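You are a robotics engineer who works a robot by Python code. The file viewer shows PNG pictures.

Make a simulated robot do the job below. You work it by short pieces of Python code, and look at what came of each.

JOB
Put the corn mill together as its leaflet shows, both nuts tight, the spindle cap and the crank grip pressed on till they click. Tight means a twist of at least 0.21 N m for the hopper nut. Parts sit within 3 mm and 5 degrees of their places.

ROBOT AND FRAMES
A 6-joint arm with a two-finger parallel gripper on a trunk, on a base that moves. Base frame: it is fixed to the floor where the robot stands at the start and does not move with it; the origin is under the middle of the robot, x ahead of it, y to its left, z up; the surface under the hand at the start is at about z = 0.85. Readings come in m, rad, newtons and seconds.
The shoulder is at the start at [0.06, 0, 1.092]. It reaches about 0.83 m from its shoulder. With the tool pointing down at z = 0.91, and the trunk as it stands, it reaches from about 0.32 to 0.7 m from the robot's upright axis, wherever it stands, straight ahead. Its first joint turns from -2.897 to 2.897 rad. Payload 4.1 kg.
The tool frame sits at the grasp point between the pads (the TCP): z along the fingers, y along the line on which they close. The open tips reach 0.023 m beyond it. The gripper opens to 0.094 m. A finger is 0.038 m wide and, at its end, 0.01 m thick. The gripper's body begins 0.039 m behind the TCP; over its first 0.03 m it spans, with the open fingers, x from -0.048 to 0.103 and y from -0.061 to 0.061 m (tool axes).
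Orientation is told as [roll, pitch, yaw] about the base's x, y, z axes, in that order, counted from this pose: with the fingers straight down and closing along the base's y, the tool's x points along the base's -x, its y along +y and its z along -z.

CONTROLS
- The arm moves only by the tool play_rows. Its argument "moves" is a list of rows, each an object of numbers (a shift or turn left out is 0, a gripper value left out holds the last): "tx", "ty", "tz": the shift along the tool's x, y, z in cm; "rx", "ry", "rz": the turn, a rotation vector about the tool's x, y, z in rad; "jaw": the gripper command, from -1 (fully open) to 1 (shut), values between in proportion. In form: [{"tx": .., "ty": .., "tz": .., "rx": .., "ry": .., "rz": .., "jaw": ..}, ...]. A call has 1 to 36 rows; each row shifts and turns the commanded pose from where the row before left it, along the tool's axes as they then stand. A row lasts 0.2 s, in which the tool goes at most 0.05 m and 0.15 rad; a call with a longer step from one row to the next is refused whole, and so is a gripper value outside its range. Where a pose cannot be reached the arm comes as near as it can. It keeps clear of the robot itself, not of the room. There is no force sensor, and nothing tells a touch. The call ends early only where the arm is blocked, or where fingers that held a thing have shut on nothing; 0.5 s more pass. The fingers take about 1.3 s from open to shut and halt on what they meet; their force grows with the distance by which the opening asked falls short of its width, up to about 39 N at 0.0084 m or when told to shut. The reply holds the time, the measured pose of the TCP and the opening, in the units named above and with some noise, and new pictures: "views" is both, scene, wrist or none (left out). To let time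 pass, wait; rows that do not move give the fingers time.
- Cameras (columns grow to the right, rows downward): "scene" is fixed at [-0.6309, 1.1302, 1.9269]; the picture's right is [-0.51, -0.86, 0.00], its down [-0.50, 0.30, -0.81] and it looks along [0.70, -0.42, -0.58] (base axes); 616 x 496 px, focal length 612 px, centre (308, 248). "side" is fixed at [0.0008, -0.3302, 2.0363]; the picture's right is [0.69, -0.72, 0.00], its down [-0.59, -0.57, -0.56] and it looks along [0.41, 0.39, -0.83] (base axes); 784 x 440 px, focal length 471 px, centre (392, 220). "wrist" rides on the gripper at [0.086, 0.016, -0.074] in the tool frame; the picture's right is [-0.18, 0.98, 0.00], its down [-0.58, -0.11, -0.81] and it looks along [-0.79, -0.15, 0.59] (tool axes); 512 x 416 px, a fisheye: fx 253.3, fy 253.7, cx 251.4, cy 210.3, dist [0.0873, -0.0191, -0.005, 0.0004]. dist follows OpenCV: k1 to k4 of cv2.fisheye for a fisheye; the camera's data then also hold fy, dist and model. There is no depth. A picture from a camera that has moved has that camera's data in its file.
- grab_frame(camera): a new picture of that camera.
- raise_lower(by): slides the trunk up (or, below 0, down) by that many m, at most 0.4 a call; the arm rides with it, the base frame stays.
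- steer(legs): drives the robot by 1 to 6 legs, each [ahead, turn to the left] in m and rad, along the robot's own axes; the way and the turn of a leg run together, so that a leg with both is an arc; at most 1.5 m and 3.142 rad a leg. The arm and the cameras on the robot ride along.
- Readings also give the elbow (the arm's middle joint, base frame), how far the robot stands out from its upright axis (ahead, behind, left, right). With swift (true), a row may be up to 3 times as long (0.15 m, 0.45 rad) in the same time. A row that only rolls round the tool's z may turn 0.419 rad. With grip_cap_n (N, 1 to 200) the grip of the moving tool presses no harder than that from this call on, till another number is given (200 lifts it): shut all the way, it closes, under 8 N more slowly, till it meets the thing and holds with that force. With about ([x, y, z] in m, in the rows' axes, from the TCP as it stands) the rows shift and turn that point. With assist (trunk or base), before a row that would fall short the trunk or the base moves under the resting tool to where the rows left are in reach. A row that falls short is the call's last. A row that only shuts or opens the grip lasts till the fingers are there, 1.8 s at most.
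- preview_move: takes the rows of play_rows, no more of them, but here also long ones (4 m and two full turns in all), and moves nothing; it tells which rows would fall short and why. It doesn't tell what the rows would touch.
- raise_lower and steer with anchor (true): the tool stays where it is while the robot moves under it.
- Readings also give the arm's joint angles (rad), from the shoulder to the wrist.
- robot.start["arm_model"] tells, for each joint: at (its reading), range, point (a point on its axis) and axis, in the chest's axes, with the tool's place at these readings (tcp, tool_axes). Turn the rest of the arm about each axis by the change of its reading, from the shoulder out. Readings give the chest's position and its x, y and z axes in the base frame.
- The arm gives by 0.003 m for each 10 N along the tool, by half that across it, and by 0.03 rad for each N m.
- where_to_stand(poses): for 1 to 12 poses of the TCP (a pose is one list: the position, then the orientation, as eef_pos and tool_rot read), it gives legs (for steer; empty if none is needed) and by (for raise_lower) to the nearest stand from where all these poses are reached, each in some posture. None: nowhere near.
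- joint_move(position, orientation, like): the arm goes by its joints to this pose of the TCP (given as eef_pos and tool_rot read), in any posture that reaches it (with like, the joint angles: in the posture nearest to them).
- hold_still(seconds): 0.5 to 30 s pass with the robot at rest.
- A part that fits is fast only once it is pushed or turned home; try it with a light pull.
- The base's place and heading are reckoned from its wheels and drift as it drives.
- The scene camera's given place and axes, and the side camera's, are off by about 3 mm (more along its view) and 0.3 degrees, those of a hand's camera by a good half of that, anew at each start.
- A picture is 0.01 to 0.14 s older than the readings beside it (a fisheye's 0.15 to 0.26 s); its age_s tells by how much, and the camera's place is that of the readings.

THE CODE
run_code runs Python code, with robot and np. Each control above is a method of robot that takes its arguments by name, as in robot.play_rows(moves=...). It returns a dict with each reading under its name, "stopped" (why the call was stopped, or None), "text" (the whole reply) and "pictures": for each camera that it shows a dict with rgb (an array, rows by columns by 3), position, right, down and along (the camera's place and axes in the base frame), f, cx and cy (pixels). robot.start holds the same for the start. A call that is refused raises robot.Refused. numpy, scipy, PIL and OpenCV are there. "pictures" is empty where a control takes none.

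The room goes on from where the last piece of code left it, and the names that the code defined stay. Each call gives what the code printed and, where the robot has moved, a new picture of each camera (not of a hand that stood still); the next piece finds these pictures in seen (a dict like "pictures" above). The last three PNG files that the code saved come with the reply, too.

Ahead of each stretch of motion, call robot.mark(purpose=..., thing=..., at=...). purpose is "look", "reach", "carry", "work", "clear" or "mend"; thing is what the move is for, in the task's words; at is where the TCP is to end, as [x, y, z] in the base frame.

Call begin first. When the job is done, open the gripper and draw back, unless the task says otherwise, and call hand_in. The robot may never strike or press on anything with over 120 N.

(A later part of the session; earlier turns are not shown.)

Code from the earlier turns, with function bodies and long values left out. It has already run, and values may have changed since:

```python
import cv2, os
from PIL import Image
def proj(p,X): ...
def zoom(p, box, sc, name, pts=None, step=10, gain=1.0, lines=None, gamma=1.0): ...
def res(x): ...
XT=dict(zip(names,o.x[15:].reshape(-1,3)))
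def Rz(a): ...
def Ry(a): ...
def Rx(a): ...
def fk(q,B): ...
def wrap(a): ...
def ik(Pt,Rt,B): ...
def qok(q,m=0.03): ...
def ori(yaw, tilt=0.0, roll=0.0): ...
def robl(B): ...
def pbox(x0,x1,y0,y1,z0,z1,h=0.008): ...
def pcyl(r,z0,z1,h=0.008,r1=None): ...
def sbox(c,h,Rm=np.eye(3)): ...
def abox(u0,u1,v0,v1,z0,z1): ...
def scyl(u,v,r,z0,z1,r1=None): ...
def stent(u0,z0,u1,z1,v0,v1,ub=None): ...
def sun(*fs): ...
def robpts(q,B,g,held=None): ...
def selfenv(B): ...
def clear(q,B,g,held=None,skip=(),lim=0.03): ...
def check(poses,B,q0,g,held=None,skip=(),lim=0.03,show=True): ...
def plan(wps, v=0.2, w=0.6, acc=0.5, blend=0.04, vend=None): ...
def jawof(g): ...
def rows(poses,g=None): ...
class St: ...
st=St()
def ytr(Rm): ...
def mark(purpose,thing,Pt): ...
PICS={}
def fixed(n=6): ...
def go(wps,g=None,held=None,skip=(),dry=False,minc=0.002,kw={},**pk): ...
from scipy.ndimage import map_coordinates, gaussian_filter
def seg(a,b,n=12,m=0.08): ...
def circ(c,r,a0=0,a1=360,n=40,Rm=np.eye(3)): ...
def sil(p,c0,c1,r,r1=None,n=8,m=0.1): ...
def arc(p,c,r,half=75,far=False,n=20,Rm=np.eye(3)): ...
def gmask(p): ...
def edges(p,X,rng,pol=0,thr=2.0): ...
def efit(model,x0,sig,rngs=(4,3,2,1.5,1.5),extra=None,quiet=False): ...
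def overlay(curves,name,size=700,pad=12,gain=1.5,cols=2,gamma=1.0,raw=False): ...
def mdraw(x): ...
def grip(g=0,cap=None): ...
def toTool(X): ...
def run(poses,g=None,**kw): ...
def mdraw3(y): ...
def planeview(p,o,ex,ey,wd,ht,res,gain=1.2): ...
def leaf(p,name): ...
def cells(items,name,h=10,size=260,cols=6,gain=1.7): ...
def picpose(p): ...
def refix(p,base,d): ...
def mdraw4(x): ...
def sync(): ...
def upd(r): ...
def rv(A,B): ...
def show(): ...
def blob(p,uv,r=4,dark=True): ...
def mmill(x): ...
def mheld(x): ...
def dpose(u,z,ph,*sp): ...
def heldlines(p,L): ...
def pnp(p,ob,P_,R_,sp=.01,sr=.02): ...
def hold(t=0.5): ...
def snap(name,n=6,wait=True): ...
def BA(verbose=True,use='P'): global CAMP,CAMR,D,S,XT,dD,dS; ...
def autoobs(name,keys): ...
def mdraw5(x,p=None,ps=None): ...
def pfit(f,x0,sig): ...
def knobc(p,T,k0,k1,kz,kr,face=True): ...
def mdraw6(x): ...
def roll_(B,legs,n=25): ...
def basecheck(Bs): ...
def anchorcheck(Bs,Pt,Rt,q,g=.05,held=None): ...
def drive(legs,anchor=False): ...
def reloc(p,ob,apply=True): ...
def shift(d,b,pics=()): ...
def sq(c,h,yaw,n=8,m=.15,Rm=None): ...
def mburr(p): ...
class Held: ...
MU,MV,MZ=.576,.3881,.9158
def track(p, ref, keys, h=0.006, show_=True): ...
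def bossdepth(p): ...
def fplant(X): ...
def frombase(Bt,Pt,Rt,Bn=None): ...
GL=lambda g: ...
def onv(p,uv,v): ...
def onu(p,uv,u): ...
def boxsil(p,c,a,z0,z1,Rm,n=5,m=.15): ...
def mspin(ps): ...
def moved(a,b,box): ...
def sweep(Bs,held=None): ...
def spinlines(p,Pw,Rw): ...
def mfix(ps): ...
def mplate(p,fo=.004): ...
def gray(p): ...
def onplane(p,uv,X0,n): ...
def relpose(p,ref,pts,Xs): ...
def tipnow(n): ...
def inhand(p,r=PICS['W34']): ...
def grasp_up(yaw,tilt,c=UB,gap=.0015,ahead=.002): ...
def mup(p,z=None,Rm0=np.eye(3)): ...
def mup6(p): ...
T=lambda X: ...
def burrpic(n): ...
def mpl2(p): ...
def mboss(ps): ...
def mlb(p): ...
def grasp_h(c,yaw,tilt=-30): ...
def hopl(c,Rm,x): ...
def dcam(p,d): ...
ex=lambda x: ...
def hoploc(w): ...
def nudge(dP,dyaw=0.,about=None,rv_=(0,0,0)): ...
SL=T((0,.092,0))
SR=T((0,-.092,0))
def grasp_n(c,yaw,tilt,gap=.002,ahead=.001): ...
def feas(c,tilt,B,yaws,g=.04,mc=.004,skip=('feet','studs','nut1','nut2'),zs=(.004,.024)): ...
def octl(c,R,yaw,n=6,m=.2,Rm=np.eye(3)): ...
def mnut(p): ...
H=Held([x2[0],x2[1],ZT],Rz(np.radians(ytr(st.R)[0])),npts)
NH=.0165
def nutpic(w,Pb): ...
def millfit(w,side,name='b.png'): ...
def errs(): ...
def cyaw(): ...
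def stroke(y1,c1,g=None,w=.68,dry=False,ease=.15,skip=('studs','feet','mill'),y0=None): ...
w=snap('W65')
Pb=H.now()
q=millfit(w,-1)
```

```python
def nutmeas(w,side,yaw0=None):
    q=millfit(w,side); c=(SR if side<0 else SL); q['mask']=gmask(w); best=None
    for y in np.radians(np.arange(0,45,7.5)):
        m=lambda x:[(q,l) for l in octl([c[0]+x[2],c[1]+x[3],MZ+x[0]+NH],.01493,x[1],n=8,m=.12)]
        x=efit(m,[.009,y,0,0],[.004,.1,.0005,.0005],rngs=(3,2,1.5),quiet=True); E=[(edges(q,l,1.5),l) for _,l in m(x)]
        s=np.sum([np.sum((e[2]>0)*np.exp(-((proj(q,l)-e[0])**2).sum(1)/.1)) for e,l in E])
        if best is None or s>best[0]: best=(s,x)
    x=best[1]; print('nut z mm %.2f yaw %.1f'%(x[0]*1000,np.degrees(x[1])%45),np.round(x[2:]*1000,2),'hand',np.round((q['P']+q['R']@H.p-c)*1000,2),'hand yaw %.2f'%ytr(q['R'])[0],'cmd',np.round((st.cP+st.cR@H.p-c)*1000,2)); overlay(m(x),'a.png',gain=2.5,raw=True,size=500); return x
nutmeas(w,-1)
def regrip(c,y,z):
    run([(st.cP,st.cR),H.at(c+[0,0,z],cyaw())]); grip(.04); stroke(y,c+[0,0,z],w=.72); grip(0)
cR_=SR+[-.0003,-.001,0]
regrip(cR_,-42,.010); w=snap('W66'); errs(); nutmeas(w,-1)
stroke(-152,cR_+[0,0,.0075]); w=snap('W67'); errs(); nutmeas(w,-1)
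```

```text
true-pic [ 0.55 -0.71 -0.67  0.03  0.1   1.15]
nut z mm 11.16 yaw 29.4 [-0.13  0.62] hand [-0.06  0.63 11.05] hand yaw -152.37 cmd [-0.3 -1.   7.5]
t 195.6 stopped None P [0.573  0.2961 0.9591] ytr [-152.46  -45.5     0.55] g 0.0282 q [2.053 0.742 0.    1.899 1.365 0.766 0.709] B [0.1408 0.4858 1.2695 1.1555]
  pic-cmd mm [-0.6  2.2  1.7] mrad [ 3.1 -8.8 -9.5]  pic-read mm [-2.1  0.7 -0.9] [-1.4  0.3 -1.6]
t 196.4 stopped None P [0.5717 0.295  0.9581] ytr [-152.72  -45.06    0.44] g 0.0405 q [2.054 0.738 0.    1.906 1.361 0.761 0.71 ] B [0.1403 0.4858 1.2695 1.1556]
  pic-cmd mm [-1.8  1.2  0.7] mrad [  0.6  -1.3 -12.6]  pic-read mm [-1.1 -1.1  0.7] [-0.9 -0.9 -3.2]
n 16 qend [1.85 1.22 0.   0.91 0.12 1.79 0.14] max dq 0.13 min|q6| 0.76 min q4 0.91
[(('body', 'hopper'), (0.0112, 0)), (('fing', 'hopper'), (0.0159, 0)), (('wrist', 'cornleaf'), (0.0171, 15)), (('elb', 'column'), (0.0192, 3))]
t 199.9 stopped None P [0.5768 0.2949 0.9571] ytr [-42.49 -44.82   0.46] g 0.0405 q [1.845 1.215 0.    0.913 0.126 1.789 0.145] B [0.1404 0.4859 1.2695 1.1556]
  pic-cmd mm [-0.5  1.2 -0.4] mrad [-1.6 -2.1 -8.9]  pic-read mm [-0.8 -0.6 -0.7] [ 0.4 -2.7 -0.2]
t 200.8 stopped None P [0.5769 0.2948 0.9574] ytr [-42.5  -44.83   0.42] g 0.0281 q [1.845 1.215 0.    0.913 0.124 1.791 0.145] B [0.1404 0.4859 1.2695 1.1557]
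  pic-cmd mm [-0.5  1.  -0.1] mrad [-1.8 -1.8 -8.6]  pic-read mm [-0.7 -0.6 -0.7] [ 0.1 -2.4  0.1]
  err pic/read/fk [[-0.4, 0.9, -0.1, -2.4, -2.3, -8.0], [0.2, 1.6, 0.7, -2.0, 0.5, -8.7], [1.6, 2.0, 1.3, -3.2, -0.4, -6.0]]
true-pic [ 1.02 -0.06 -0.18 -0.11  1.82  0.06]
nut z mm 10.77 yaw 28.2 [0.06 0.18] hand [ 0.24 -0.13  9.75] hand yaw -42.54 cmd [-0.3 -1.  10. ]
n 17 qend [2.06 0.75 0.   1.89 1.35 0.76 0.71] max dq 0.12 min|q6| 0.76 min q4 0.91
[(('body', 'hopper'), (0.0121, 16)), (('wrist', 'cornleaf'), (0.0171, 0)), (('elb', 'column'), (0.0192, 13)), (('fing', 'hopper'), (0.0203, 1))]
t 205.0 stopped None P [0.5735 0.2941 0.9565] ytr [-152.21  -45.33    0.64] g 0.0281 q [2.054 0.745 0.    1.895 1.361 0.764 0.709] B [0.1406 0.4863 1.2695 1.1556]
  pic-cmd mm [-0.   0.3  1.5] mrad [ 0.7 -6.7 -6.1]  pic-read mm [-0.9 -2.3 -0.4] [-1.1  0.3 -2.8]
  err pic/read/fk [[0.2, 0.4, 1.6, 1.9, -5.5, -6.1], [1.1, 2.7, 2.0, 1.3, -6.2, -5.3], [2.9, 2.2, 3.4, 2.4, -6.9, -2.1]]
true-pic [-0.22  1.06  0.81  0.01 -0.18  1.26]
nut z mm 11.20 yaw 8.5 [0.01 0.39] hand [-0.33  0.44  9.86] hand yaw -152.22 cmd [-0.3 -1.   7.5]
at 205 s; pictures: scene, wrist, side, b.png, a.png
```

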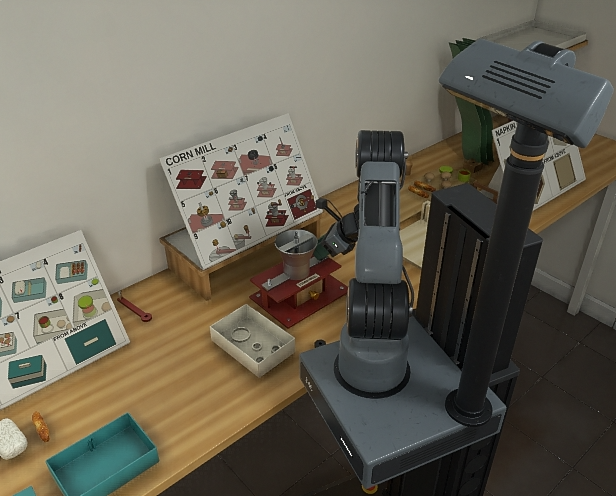

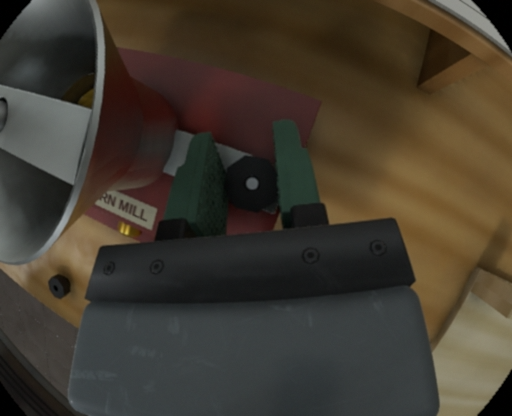

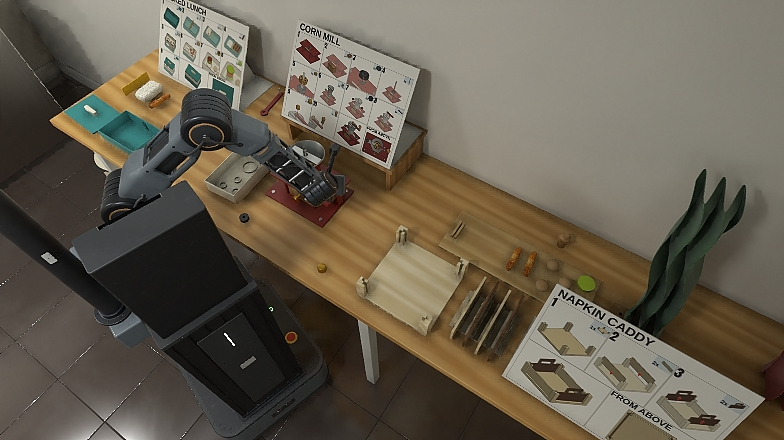

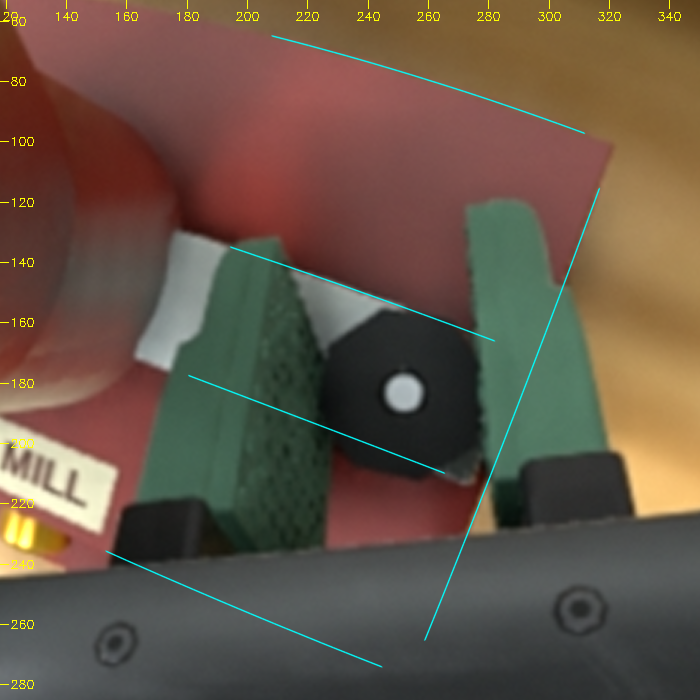

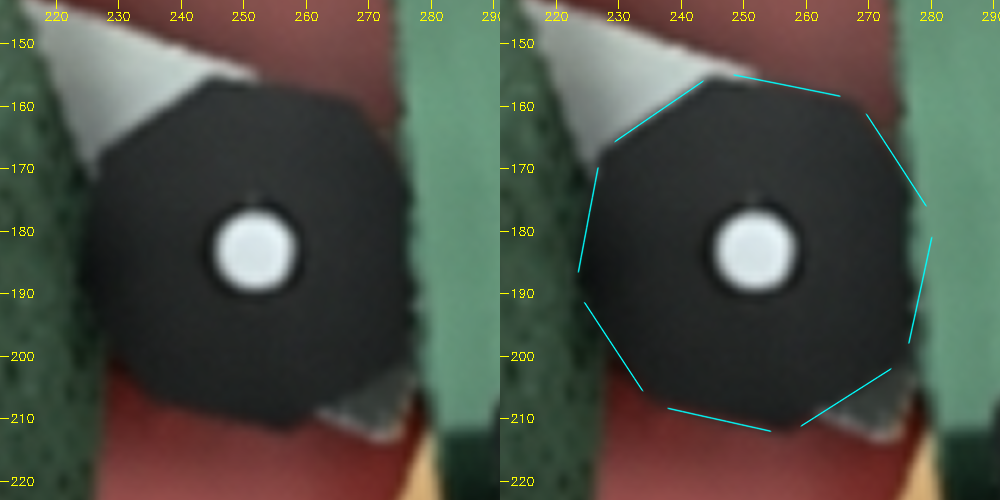

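```python
S,D=fixed(12); ims=[]
for p in (S,D):
    c=proj(p,SR+[0,0,.015])[0]; ims.append(zoom(p,(c[0]-16,c[1]-16,c[0]+16,c[1]+16),22,None,gain=1.6,pts=proj(p,[SR+[0,0,.004],SR+[0,0,.0243]])))
Image.fromarray(np.hstack([cv2.resize(i,(700,700)) for i in ims])).save('c.png')
cl=(XT['cornTL']+XT['cornBR'])/2
print([(k,round(float(np.linalg.norm(p['position']-cl)),2),np.round(proj(p,cl)[0]).tolist()) for k,p in PICS.items() if 'position' in p and np.linalg.norm(p['position']-cl)<.45 and 0<proj(p,cl)[0][0]<512 and 0<proj(p,cl)[0][1]<416])
leaf(PICS['W49'],'a.png')
```

```text
[('W4', 0.41, [240.0, 413.0]), ('W4b', 0.41, [239.0, 413.0]), ('W16', 0.45, [152.0, 337.0]), ('W19', 0.28, [279.0, 381.0]), ('W23', 0.29, [282.0, 410.0])]
at 205 s; pictures: c.png, a.png
```

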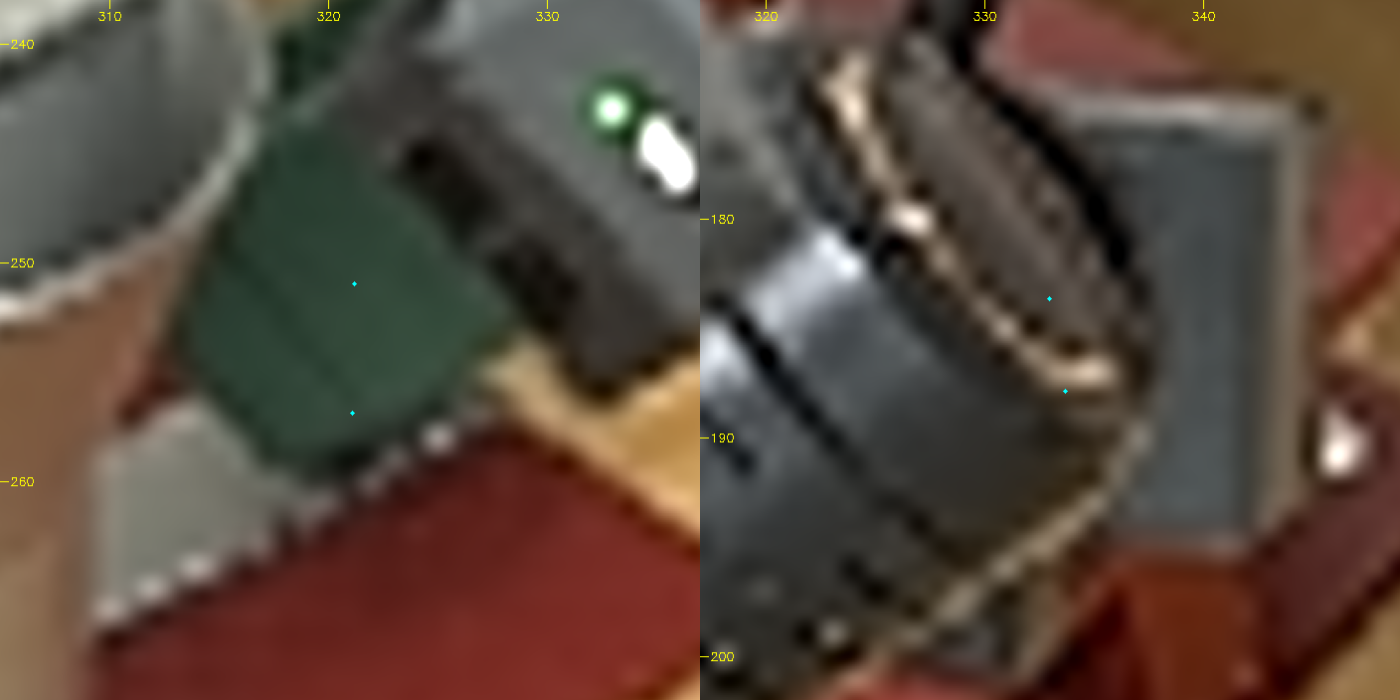

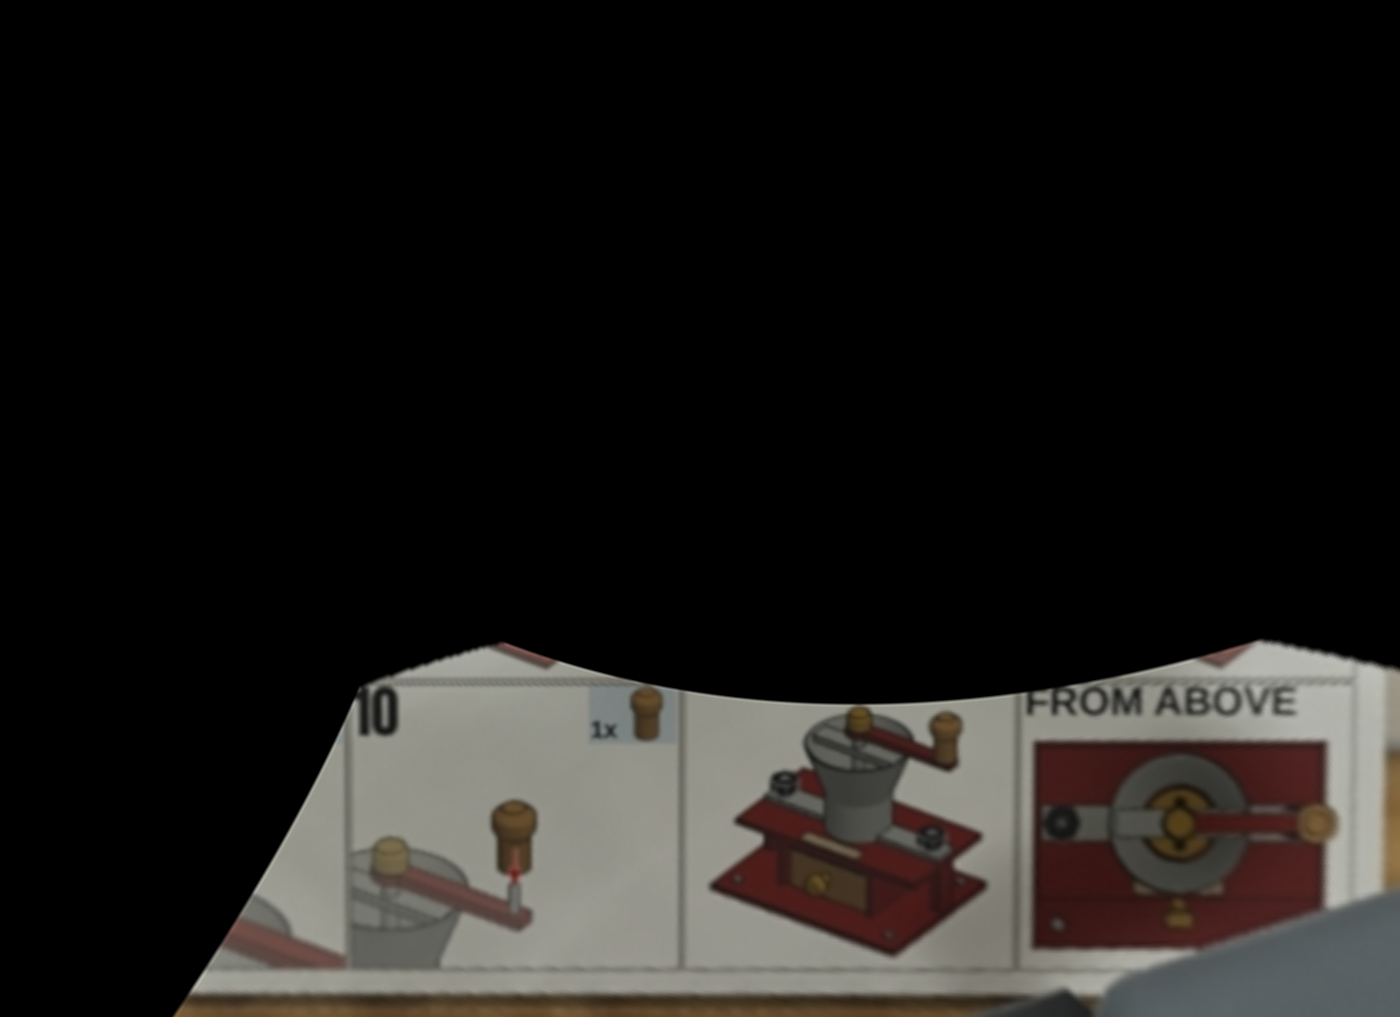

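```python
ey=XT['cornBR']-XT['cornTR']; ey/=np.linalg.norm(ey); ex_=np.array([0,-1.,0])
ims=[cv2.resize(planeview(PICS[k],XT['cornTL']+ex_*.205+ey*.205,ex_,ey,.1,.085,.00015,1.6),(667,567)) for k in ('W44','W58','W56','W40')]
Image.fromarray(np.vstack([np.hstack(ims[:2]),np.hstack(ims[2:])])).save('a.png')
def circfit(p,c,r):
    for it in range(4):
        a=np.linspace(0,2*np.pi,48,endpoint=False); n=np.stack([np.cos(a),np.sin(a)],1); o=np.arange(-1.5,1.51,.05); Q=(np.array(c)+(r+o)[None,:,None]*n[:,None]).astype(np.float32)
        pr=cv2.remap(p['fl'].astype(np.float32).mean(2),Q[...,0],Q[...,1],cv2.INTER_CUBIC); g=-np.gradient(gaussian_filter(pr,(0,4),mode='nearest'),axis=1); rr=r+o[g.argmax(1)]
        s=np.linalg.lstsq(np.c_[n,np.ones(48)],rr,rcond=None)[0]; c=np.array(c)+s[:2]; r=s[2]
    return c,r
for k in ('W63','W64','W65','W66','W67'):
    p=PICS[k]; c,r=circfit(p,(252,183.3),5.9); Pw=p['P']+p['R']@H.p
    x=nutmeas(p,-1); q=millfit(p,-1); cn=proj(q,[SR[0]+x[2],SR[1]+x[3],MZ+x[0]+NH])[0]; print(k,'stud',c,r,'nut centre',cn,'diff',c-cn)
Image.fromarray(np.vstack([np.hstack(ims[:2]),np.hstack(ims[2:])])).save('a.png')
```

```text
true-pic [ 1.66  0.36 -1.42 -0.11  1.29  1.09]
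nut z mm 10.84 yaw 3.3 [0.08 0.25] hand [ 0.05  0.15 10.95] hand yaw -42.50 cmd [-0.3 -1.   7.5]
true-pic [ 1.66  0.36 -1.42 -0.11  1.29  1.09]
W63 stud [252.2799 183.6057] 5.685416666666661 nut centre [251.5803 184.1457] diff [ 0.6995 -0.54  ]
true-pic [ 1.65  0.39 -1.42 -0.15  1.19  0.48]
nut z mm 10.70 yaw 2.9 [0.1  0.26] hand [ 0.05  0.18 10.94] hand yaw -42.53 cmd [-0.3 -1.   7.5]
true-pic [ 1.65  0.39 -1.42 -0.15  1.19  0.48]
W64 stud [252.2865 183.5926] 5.703124999999997 nut centre [251.5867 184.1477] diff [ 0.6998 -0.5552]
true-pic [ 0.55 -0.71 -0.67  0.03  0.1   1.15]
nut z mm 11.16 yaw 29.4 [-0.13  0.62] hand [-0.06  0.63 11.05] hand yaw -152.37 cmd [-0.3 -1.   7.5]
true-pic [ 0.55 -0.71 -0.67  0.03  0.1   1.15]
W65 stud [252.0245 183.49  ] 6.005208333333331 nut centre [251.2745 184.1212] diff [ 0.7501 -0.6312]
true-pic [ 1.02 -0.06 -0.18 -0.11  1.82  0.06]
nut z mm 10.77 yaw 28.2 [0.06 0.18] hand [ 0.24 -0.13  9.75] hand yaw -42.54 cmd [-0.3 -1.   7.5]
true-pic [ 1.02 -0.06 -0.18 -0.11  1.82  0.06]
W66 stud [251.7317 183.3386] 5.734374999999999 nut centre [251.152  183.7626] diff [ 0.5797 -0.424 ]
true-pic [-0.22  1.06  0.81  0.01 -0.18  1.26]
nut z mm 11.20 yaw 8.5 [0.01 0.39] hand [-0.33  0.44  9.86] hand yaw -152.22 cmd [-0.3 -1.   7.5]
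true-pic [-0.22  1.06  0.81  0.01 -0.18  1.26]
W67 stud [251.8176 183.0356] 6.058333333333334 nut centre [251.3183 183.6262] diff [ 0.4993 -0.5906]
at 205 s; pictures: b.png, a.png
```

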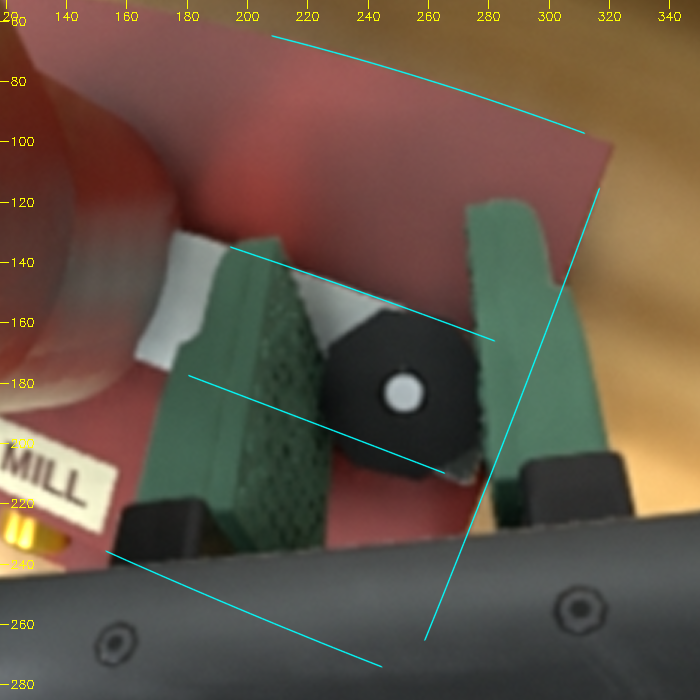

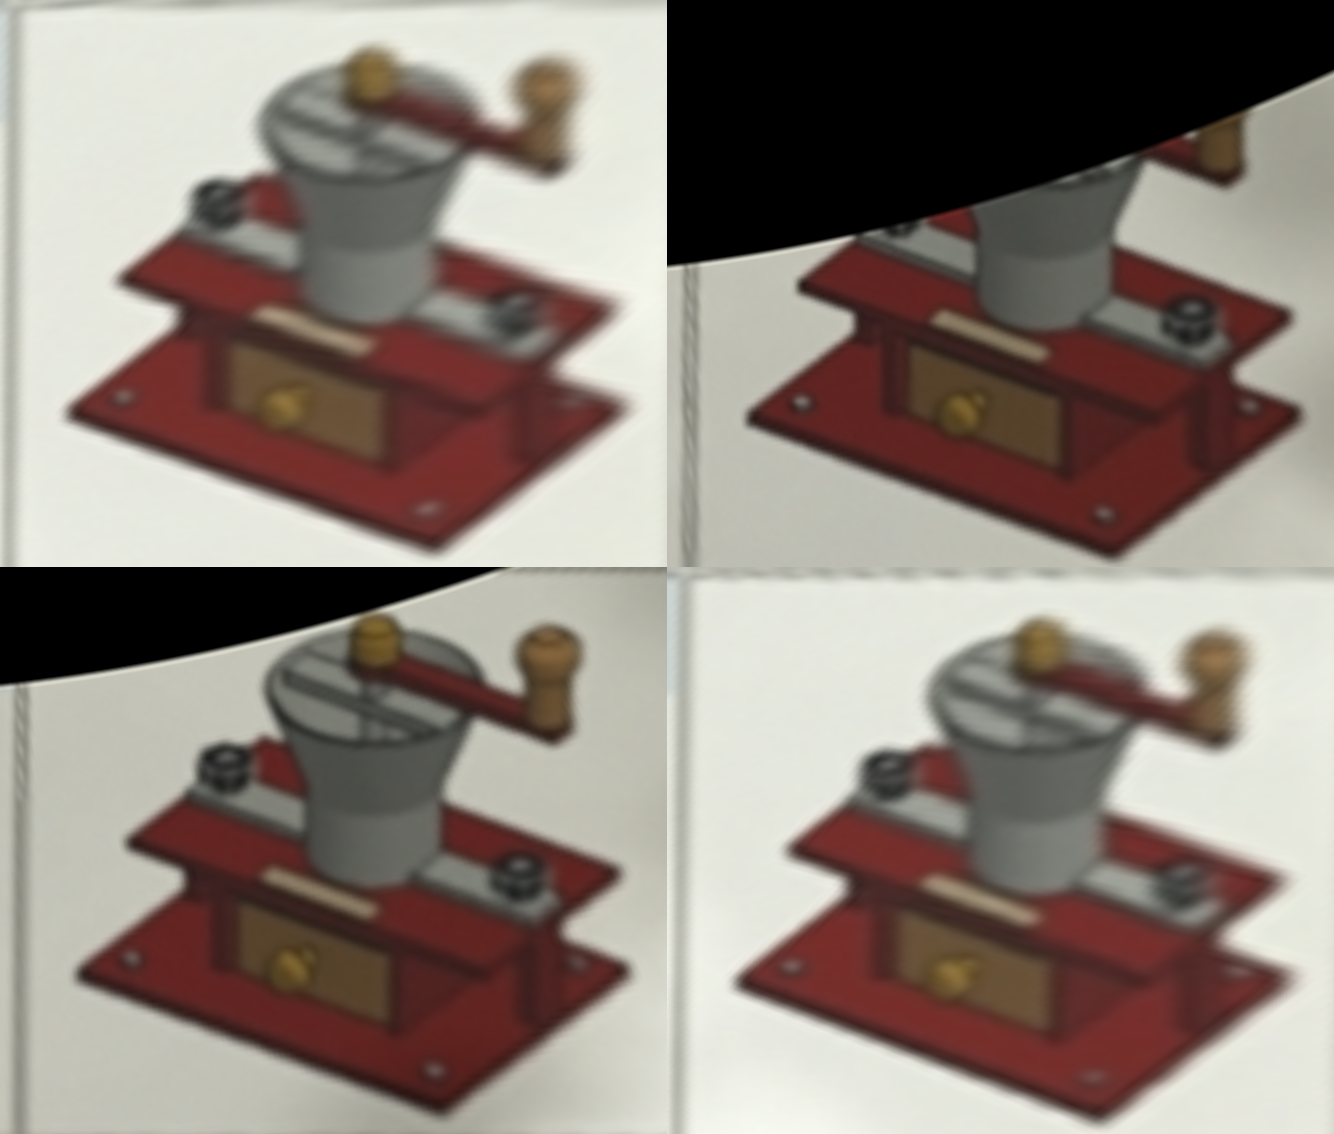

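```python
import io,contextlib
def quiet(f,*a,**k):
    b=io.StringIO()
    try:
        with contextlib.redirect_stdout(b): r=f(*a,**k)
    except Exception: print(b.getvalue()); raise
    if st.r['stopped']: print(b.getvalue()); raise RuntimeError('stopped')
    return r
def regrip(c,y,z,cap=20):
    run([(st.cP,st.cR),H.at(c+[0,0,z],cyaw())]); grip(.04); stroke(y,c+[0,0,z],w=.72); grip(0,cap)
WN=[68]
def look(side):
    w=snap('W%d'%WN[0]); WN[0]+=1; print('W',WN[0]-1,'g',st.g); e=errs(); x=nutmeas(w,side); return e,x
quiet(regrip,cR_,-42,.0098); e0,x0=look(-1)
quiet(stroke,-152,cR_+[0,0,.0075]); e1,x1=look(-1); print('turned',np.degrees(x0[1]-x1[1])%45,'expected',110%45)
```

```text
W 68 g 0.029
  err pic/read/fk [[0.8, 0.6, 0.7, -0.2, -2.9, -7.0], [-0.1, 0.3, 1.0, 0.4, -4.3, -6.6], [1.3, 1.5, 1.6, 0.8, -3.7, -5.5]]
true-pic [-0.06  0.35 -0.31 -0.02  1.57  1.43]
nut z mm 10.79 yaw 7.7 [0.2  0.25] hand [ 0.38 -0.06 10.18] hand yaw -42.27 cmd [-0.3 -1.   9.8]
W 69 g 0.029
  err pic/read/fk [[0.7, 0.2, 2.6, 0.3, -2.5, -14.1], [2.2, 1.8, 1.9, 1.6, -3.7, -11.9], [2.8, 1.8, 3.6, 1.4, -4.7, -11.9]]
true-pic [-0.94  1.13  0.49  0.15  0.19  2.67]
nut z mm 10.99 yaw 33.7 [-0.11  0.34] hand [-0.51  0.29 10.56] hand yaw -152.61 cmd [-0.3 -1.   7.5]
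turned 18.945534616379003 expected 20
at 216 s; pictures: scene, wrist, side, b.png, a.png
```

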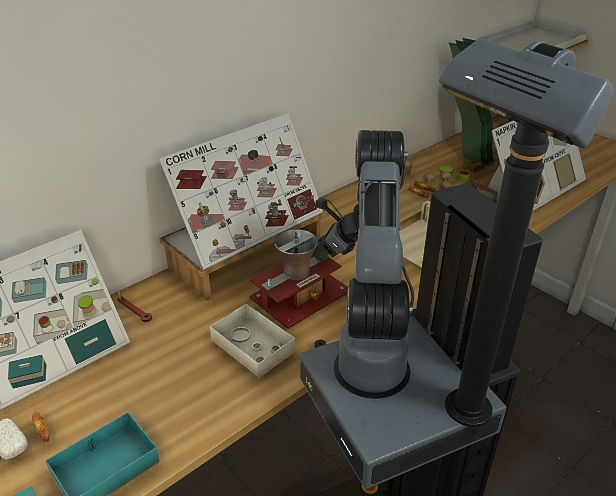

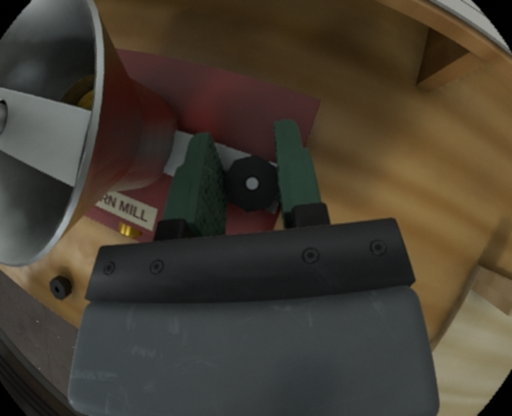

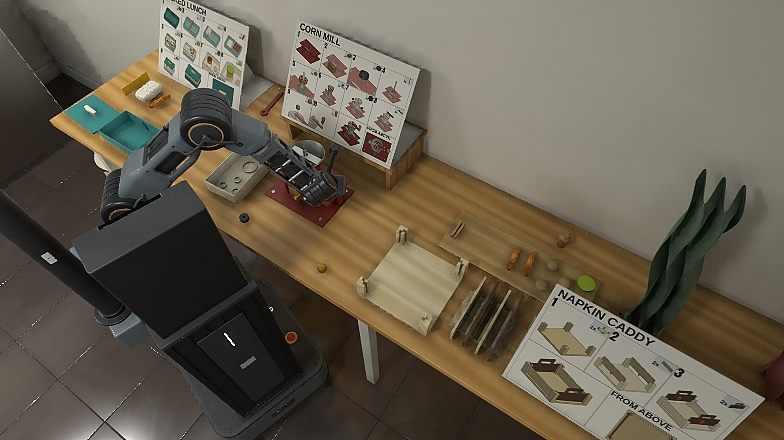

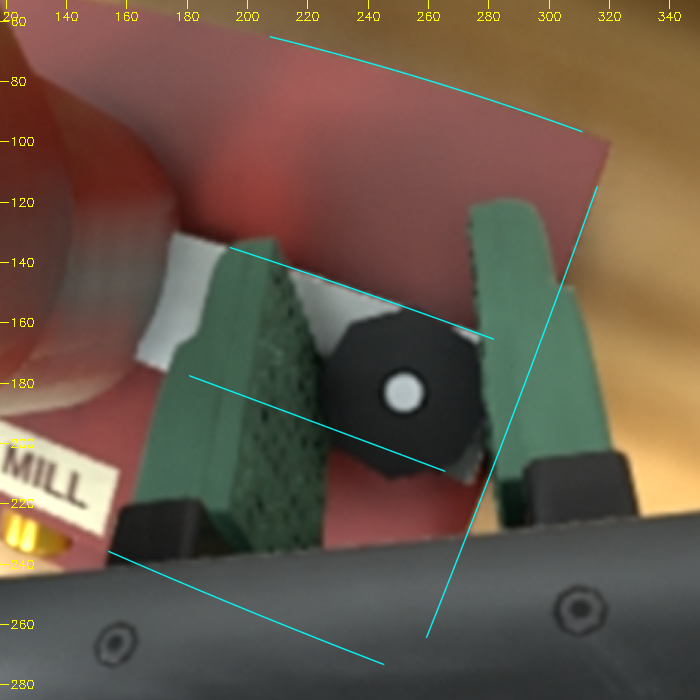

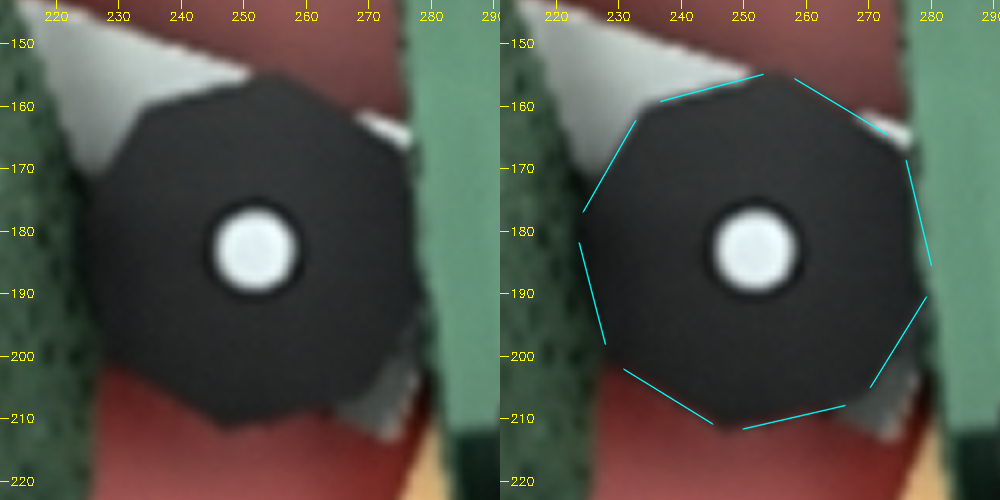

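```python
c7=XT['cornTL']+ex_*.255+ey*.16
cand=[(k,round(float(np.linalg.norm(p['position']-c7)),2),np.round(proj(p,c7)[0]).tolist()) for k,p in PICS.items() if 'P' in p and np.linalg.norm(p['position']-c7)<.6 and 0<proj(p,c7)[0][0]<511 and 0<proj(p,c7)[0][1]<415 and gmask(p)[int(proj(p,c7)[0][1]),int(proj(p,c7)[0][0])]==0]
print(cand, list(PICS))
ims=[cv2.resize(planeview(p,XT['cornTL']+ex_*.195+ey*.11,ex_,ey,.12,.1,.00018,1.2),(667,556)) for p in (S,D)]+[cv2.resize(planeview(PICS[k[0]],XT['cornTL']+ex_*.195+ey*.11,ex_,ey,.12,.1,.00018,1.4),(667,556)) for k in cand[:4]]
if len(ims)%2: ims.append(ims[0]*0)
Image.fromarray(np.vstack([np.hstack(ims[i:i+2]) for i in range(0,len(ims),2)])).save('a.png')
```

```text
[('W30', 0.27, [482.0, 205.0]), ('W31', 0.26, [483.0, 216.0]), ('W32', 0.26, [482.0, 216.0]), ('W33', 0.26, [482.0, 216.0]), ('W34', 0.26, [480.0, 215.0]), ('W35', 0.27, [482.0, 218.0]), ('W36', 0.26, [481.0, 219.0]), ('W37', 0.26, [482.0, 217.0]), ('W38', 0.26, [483.0, 218.0]), ('W39', 0.26, [486.0, 218.0]), ('W40', 0.26, [482.0, 218.0]), ('W41', 0.26, [482.0, 216.0]), ('W42', 0.26, [486.0, 218.0]), ('W43', 0.26, [487.0, 227.0]), ('W44', 0.27, [484.0, 243.0])] ['W1', 'W2', 'W3', 'W4', 'W0', 'W4b', 'W5', 'W6', 'W7', 'W8', 'W9', 'W10', 'W11', 'W12', 'W13', 'W14', 'W15', 'W16', 'W17', 'W18', 'W19', 'W20', 'W21', 'W22', 'W23', 'W24', 'W25', 'W26', 'W27', 'W28', 'W29', 'W30', 'W31', 'W32', 'W33', 'W34', 'W35', 'W36', 'W37', 'W38', 'W39', 'W40', 'W41', 'W42', 'W43', 'W44', 'W45', 'W46', 'W47', 'W48', 'W49', 'W50', 'W51', 'W52', 'W53', 'W54', 'W55', 'W56', 'W57', 'W58', 'W59', 'W60', 'W61', 'W62', 'W63', 'W64', 'W65', 'W66', 'W67', 'W68', 'W69']
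at 216 s; pictures: a.png
```

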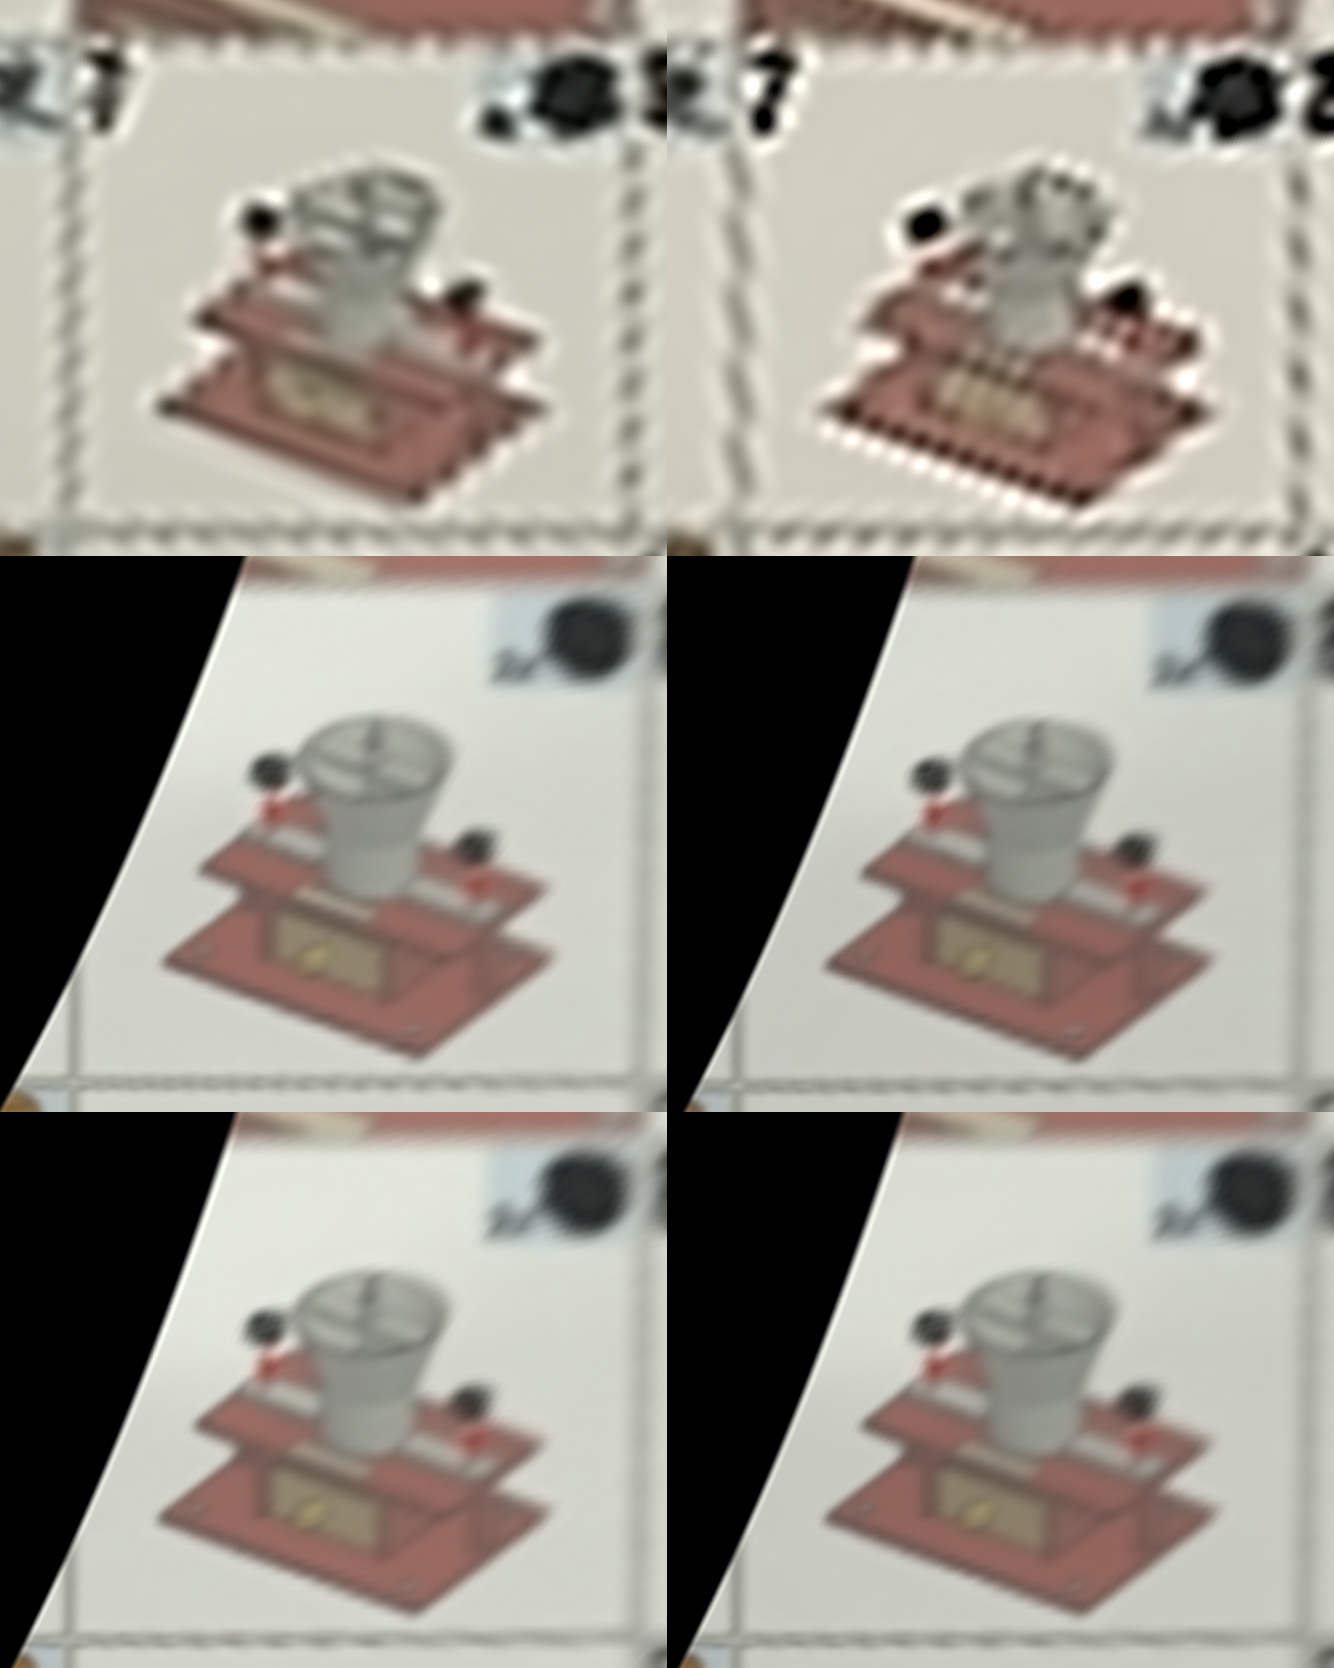

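```python
quiet(go,[H.at(cR_+[0,0,.014],-152,.02)],skip=('studs','feet','mill')); look(-1)
```

```text
W 70 g 0.029
  err pic/read/fk [[-0.6, 0.4, -4.5, 2.6, 4.6, -13.3], [2.1, 1.8, -4.5, 1.5, 4.1, -12.4], [1.6, 2.6, -3.1, -0.0, 3.7, -11.1]]
true-pic [ 0.55  0.86  0.2  -0.1  -0.33  1.53]
nut z mm 9.71 yaw 33.5 [0.04 0.32] hand [-0.38  0.22  9.69] hand yaw -152.91 cmd [-0.3 -1.  14. ]
at 217 s; pictures: scene, wrist, side, b.png, a.png
```

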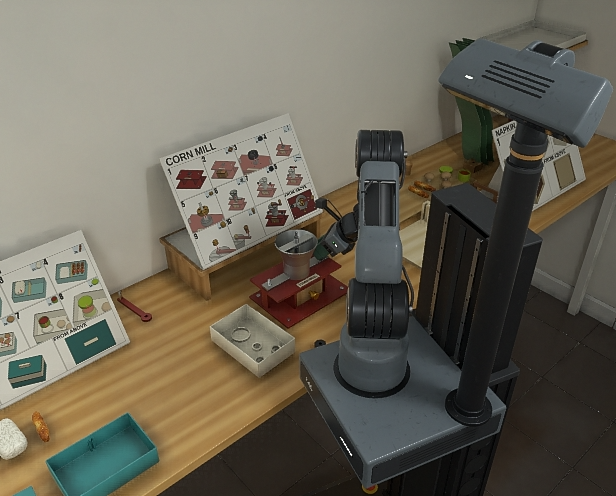

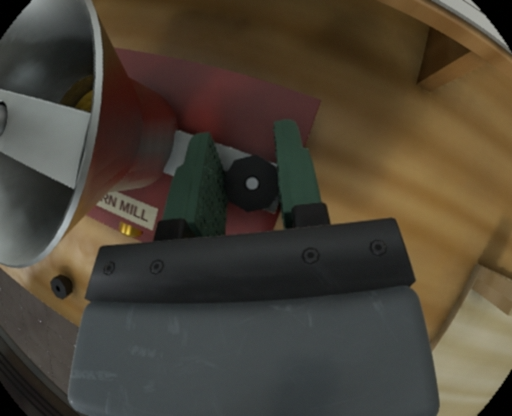

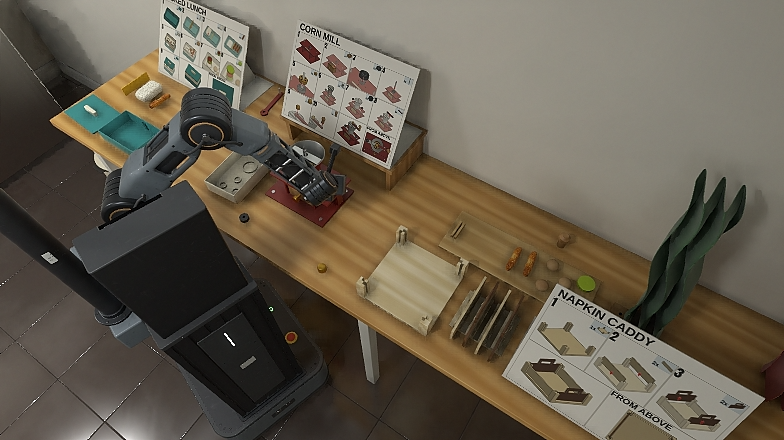

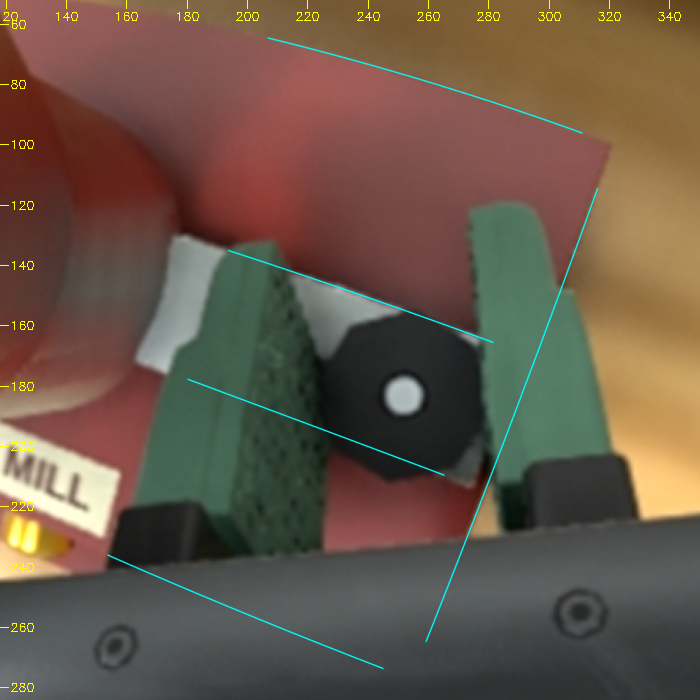

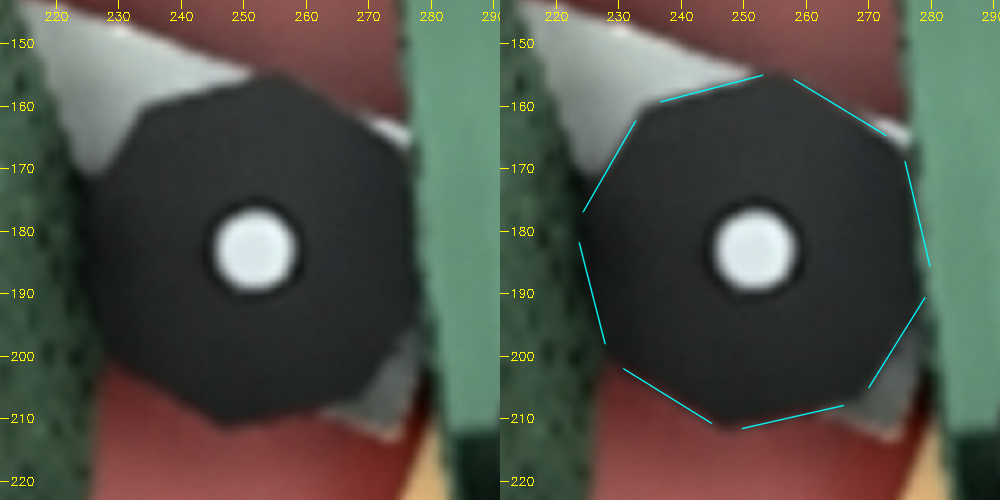

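```python
def cycle(c,side,ya,yb,za,zb,cap=20):
    quiet(regrip,c,ya,za,cap); e0,x0=look(side)
    quiet(stroke,yb,c+[0,0,zb],ease=1.); e1,x1=look(side); sl=((ya-yb)-np.degrees(x0[1]-x1[1])+5)%45-5; print('slip (mod 45) %.1f'%sl,'yaw err %.1f'%e1[5]); return sl,e1[5]
cycle(cR_,-1,-42,-154,.0092,.0082)
```

```text
W 71 g 0.0289
  err pic/read/fk [[-1.9, 1.0, -0.6, 1.5, -2.3, -7.0], [-1.6, 1.5, 1.2, 1.5, 0.1, -6.5], [0.4, 3.7, -0.1, 1.2, -2.8, -5.7]]
true-pic [2.03 0.39 0.59 0.01 1.43 0.3 ]
nut z mm 10.06 yaw 34.0 [0.12 0.26] hand [-0.26  0.38  9.16] hand yaw -42.29 cmd [-0.3 -1.   9.2]
W 72 g 0.0285
  err pic/read/fk [[1.1, 0.7, 0.5, -1.5, -4.2, -4.5], [3.1, 1.4, 0.4, 0.1, -5.6, -4.1], [3.4, 4.0, 1.2, 0.6, -7.9, -1.9]]
true-pic [-0.67  0.92  1.38  0.08 -0.05  1.54]
nut z mm 10.98 yaw 11.9 [-0.1   0.41] hand [ 0.09  0.59 10.12] hand yaw -153.99 cmd [-0.3 -1.   8.2]
slip (mod 45) -0.1 yaw err -3.5
at 227 s; pictures: scene, wrist, side, b.png, a.png
```

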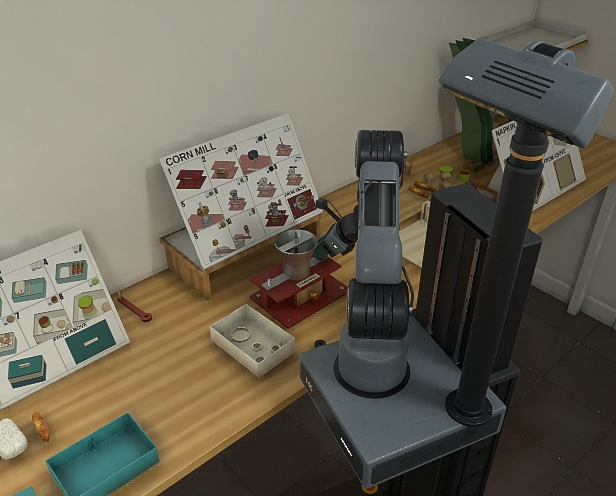

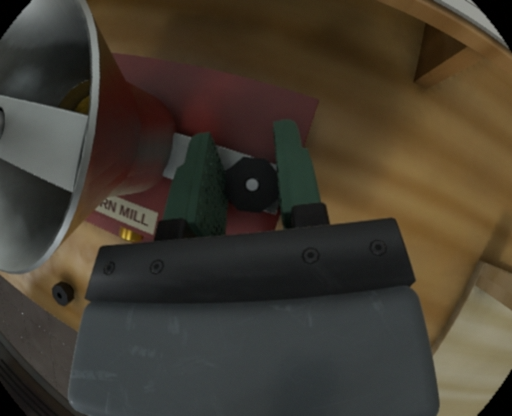

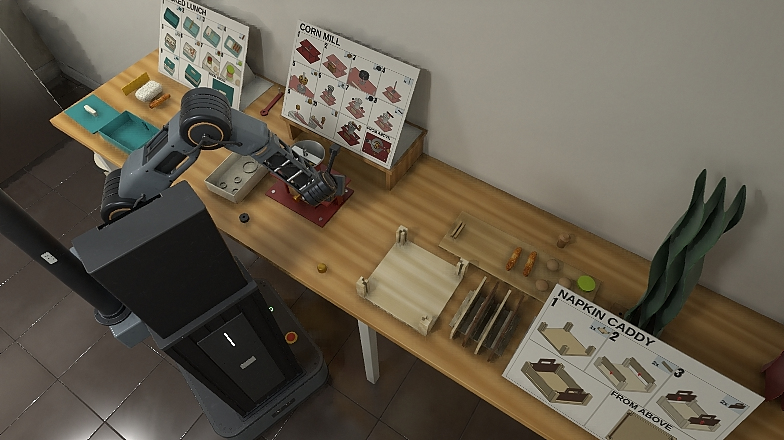

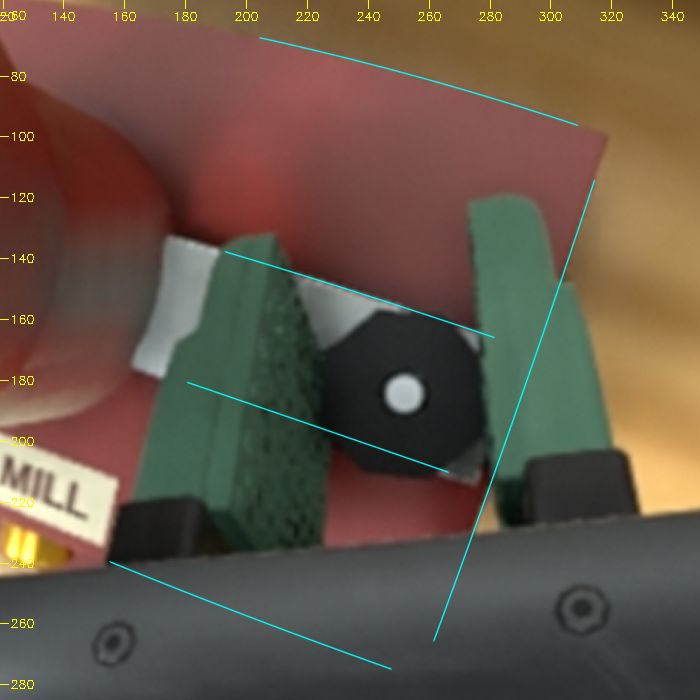

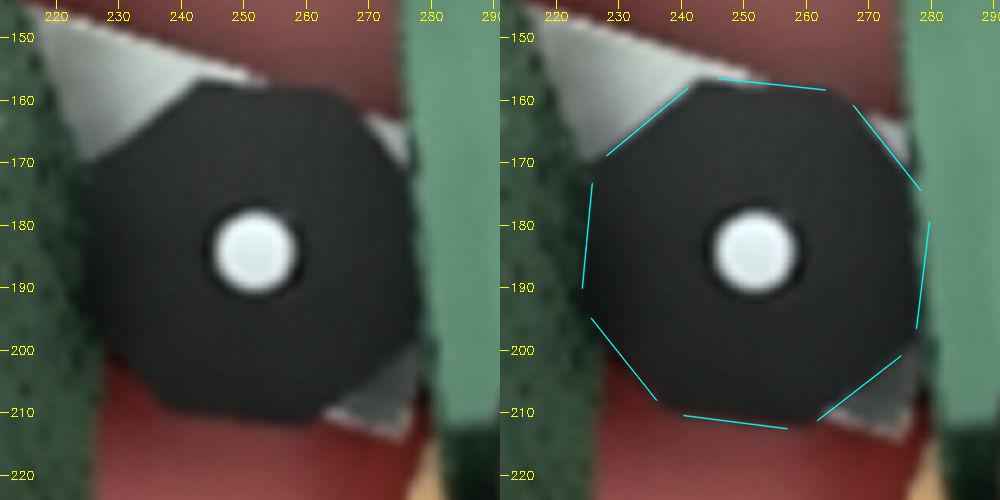

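```python
cycle(cR_,-1,-42,-154,.0088,.0078)
```

```text
W 73 g 0.0287
  err pic/read/fk [[0.5, 1.2, 0.9, 3.0, 0.1, -7.5], [0.8, 1.3, 0.3, 2.7, 0.4, -4.2], [1.2, 3.4, -0.5, 3.9, 0.2, -4.7]]
true-pic [ 0.55 -0.58 -0.75 -0.14  1.23  1.99]
nut z mm 9.75 yaw 11.9 [0.13 0.2 ] hand [ 0.69 -0.35  8.9 ] hand yaw -42.24 cmd [-0.3 -1.   8.8]
W 74 g 0.0287
  err pic/read/fk [[-0.2, 1.7, 1.7, 0.8, -2.4, -3.7], [2.0, 0.4, -0.4, 1.7, -2.6, -1.3], [1.5, 3.5, 0.4, 3.1, -4.2, -0.9]]
true-pic [-0.16 -0.5  -0.71  0.04  0.07  2.95]
nut z mm 9.69 yaw 35.5 [0.25 0.44] hand [-0.65  0.21  8.77] hand yaw -154.02 cmd [-0.3 -1.   7.8]
slip (mod 45) 0.7 yaw err -2.0
at 238 s; pictures: scene, wrist, side, b.png, a.png
```

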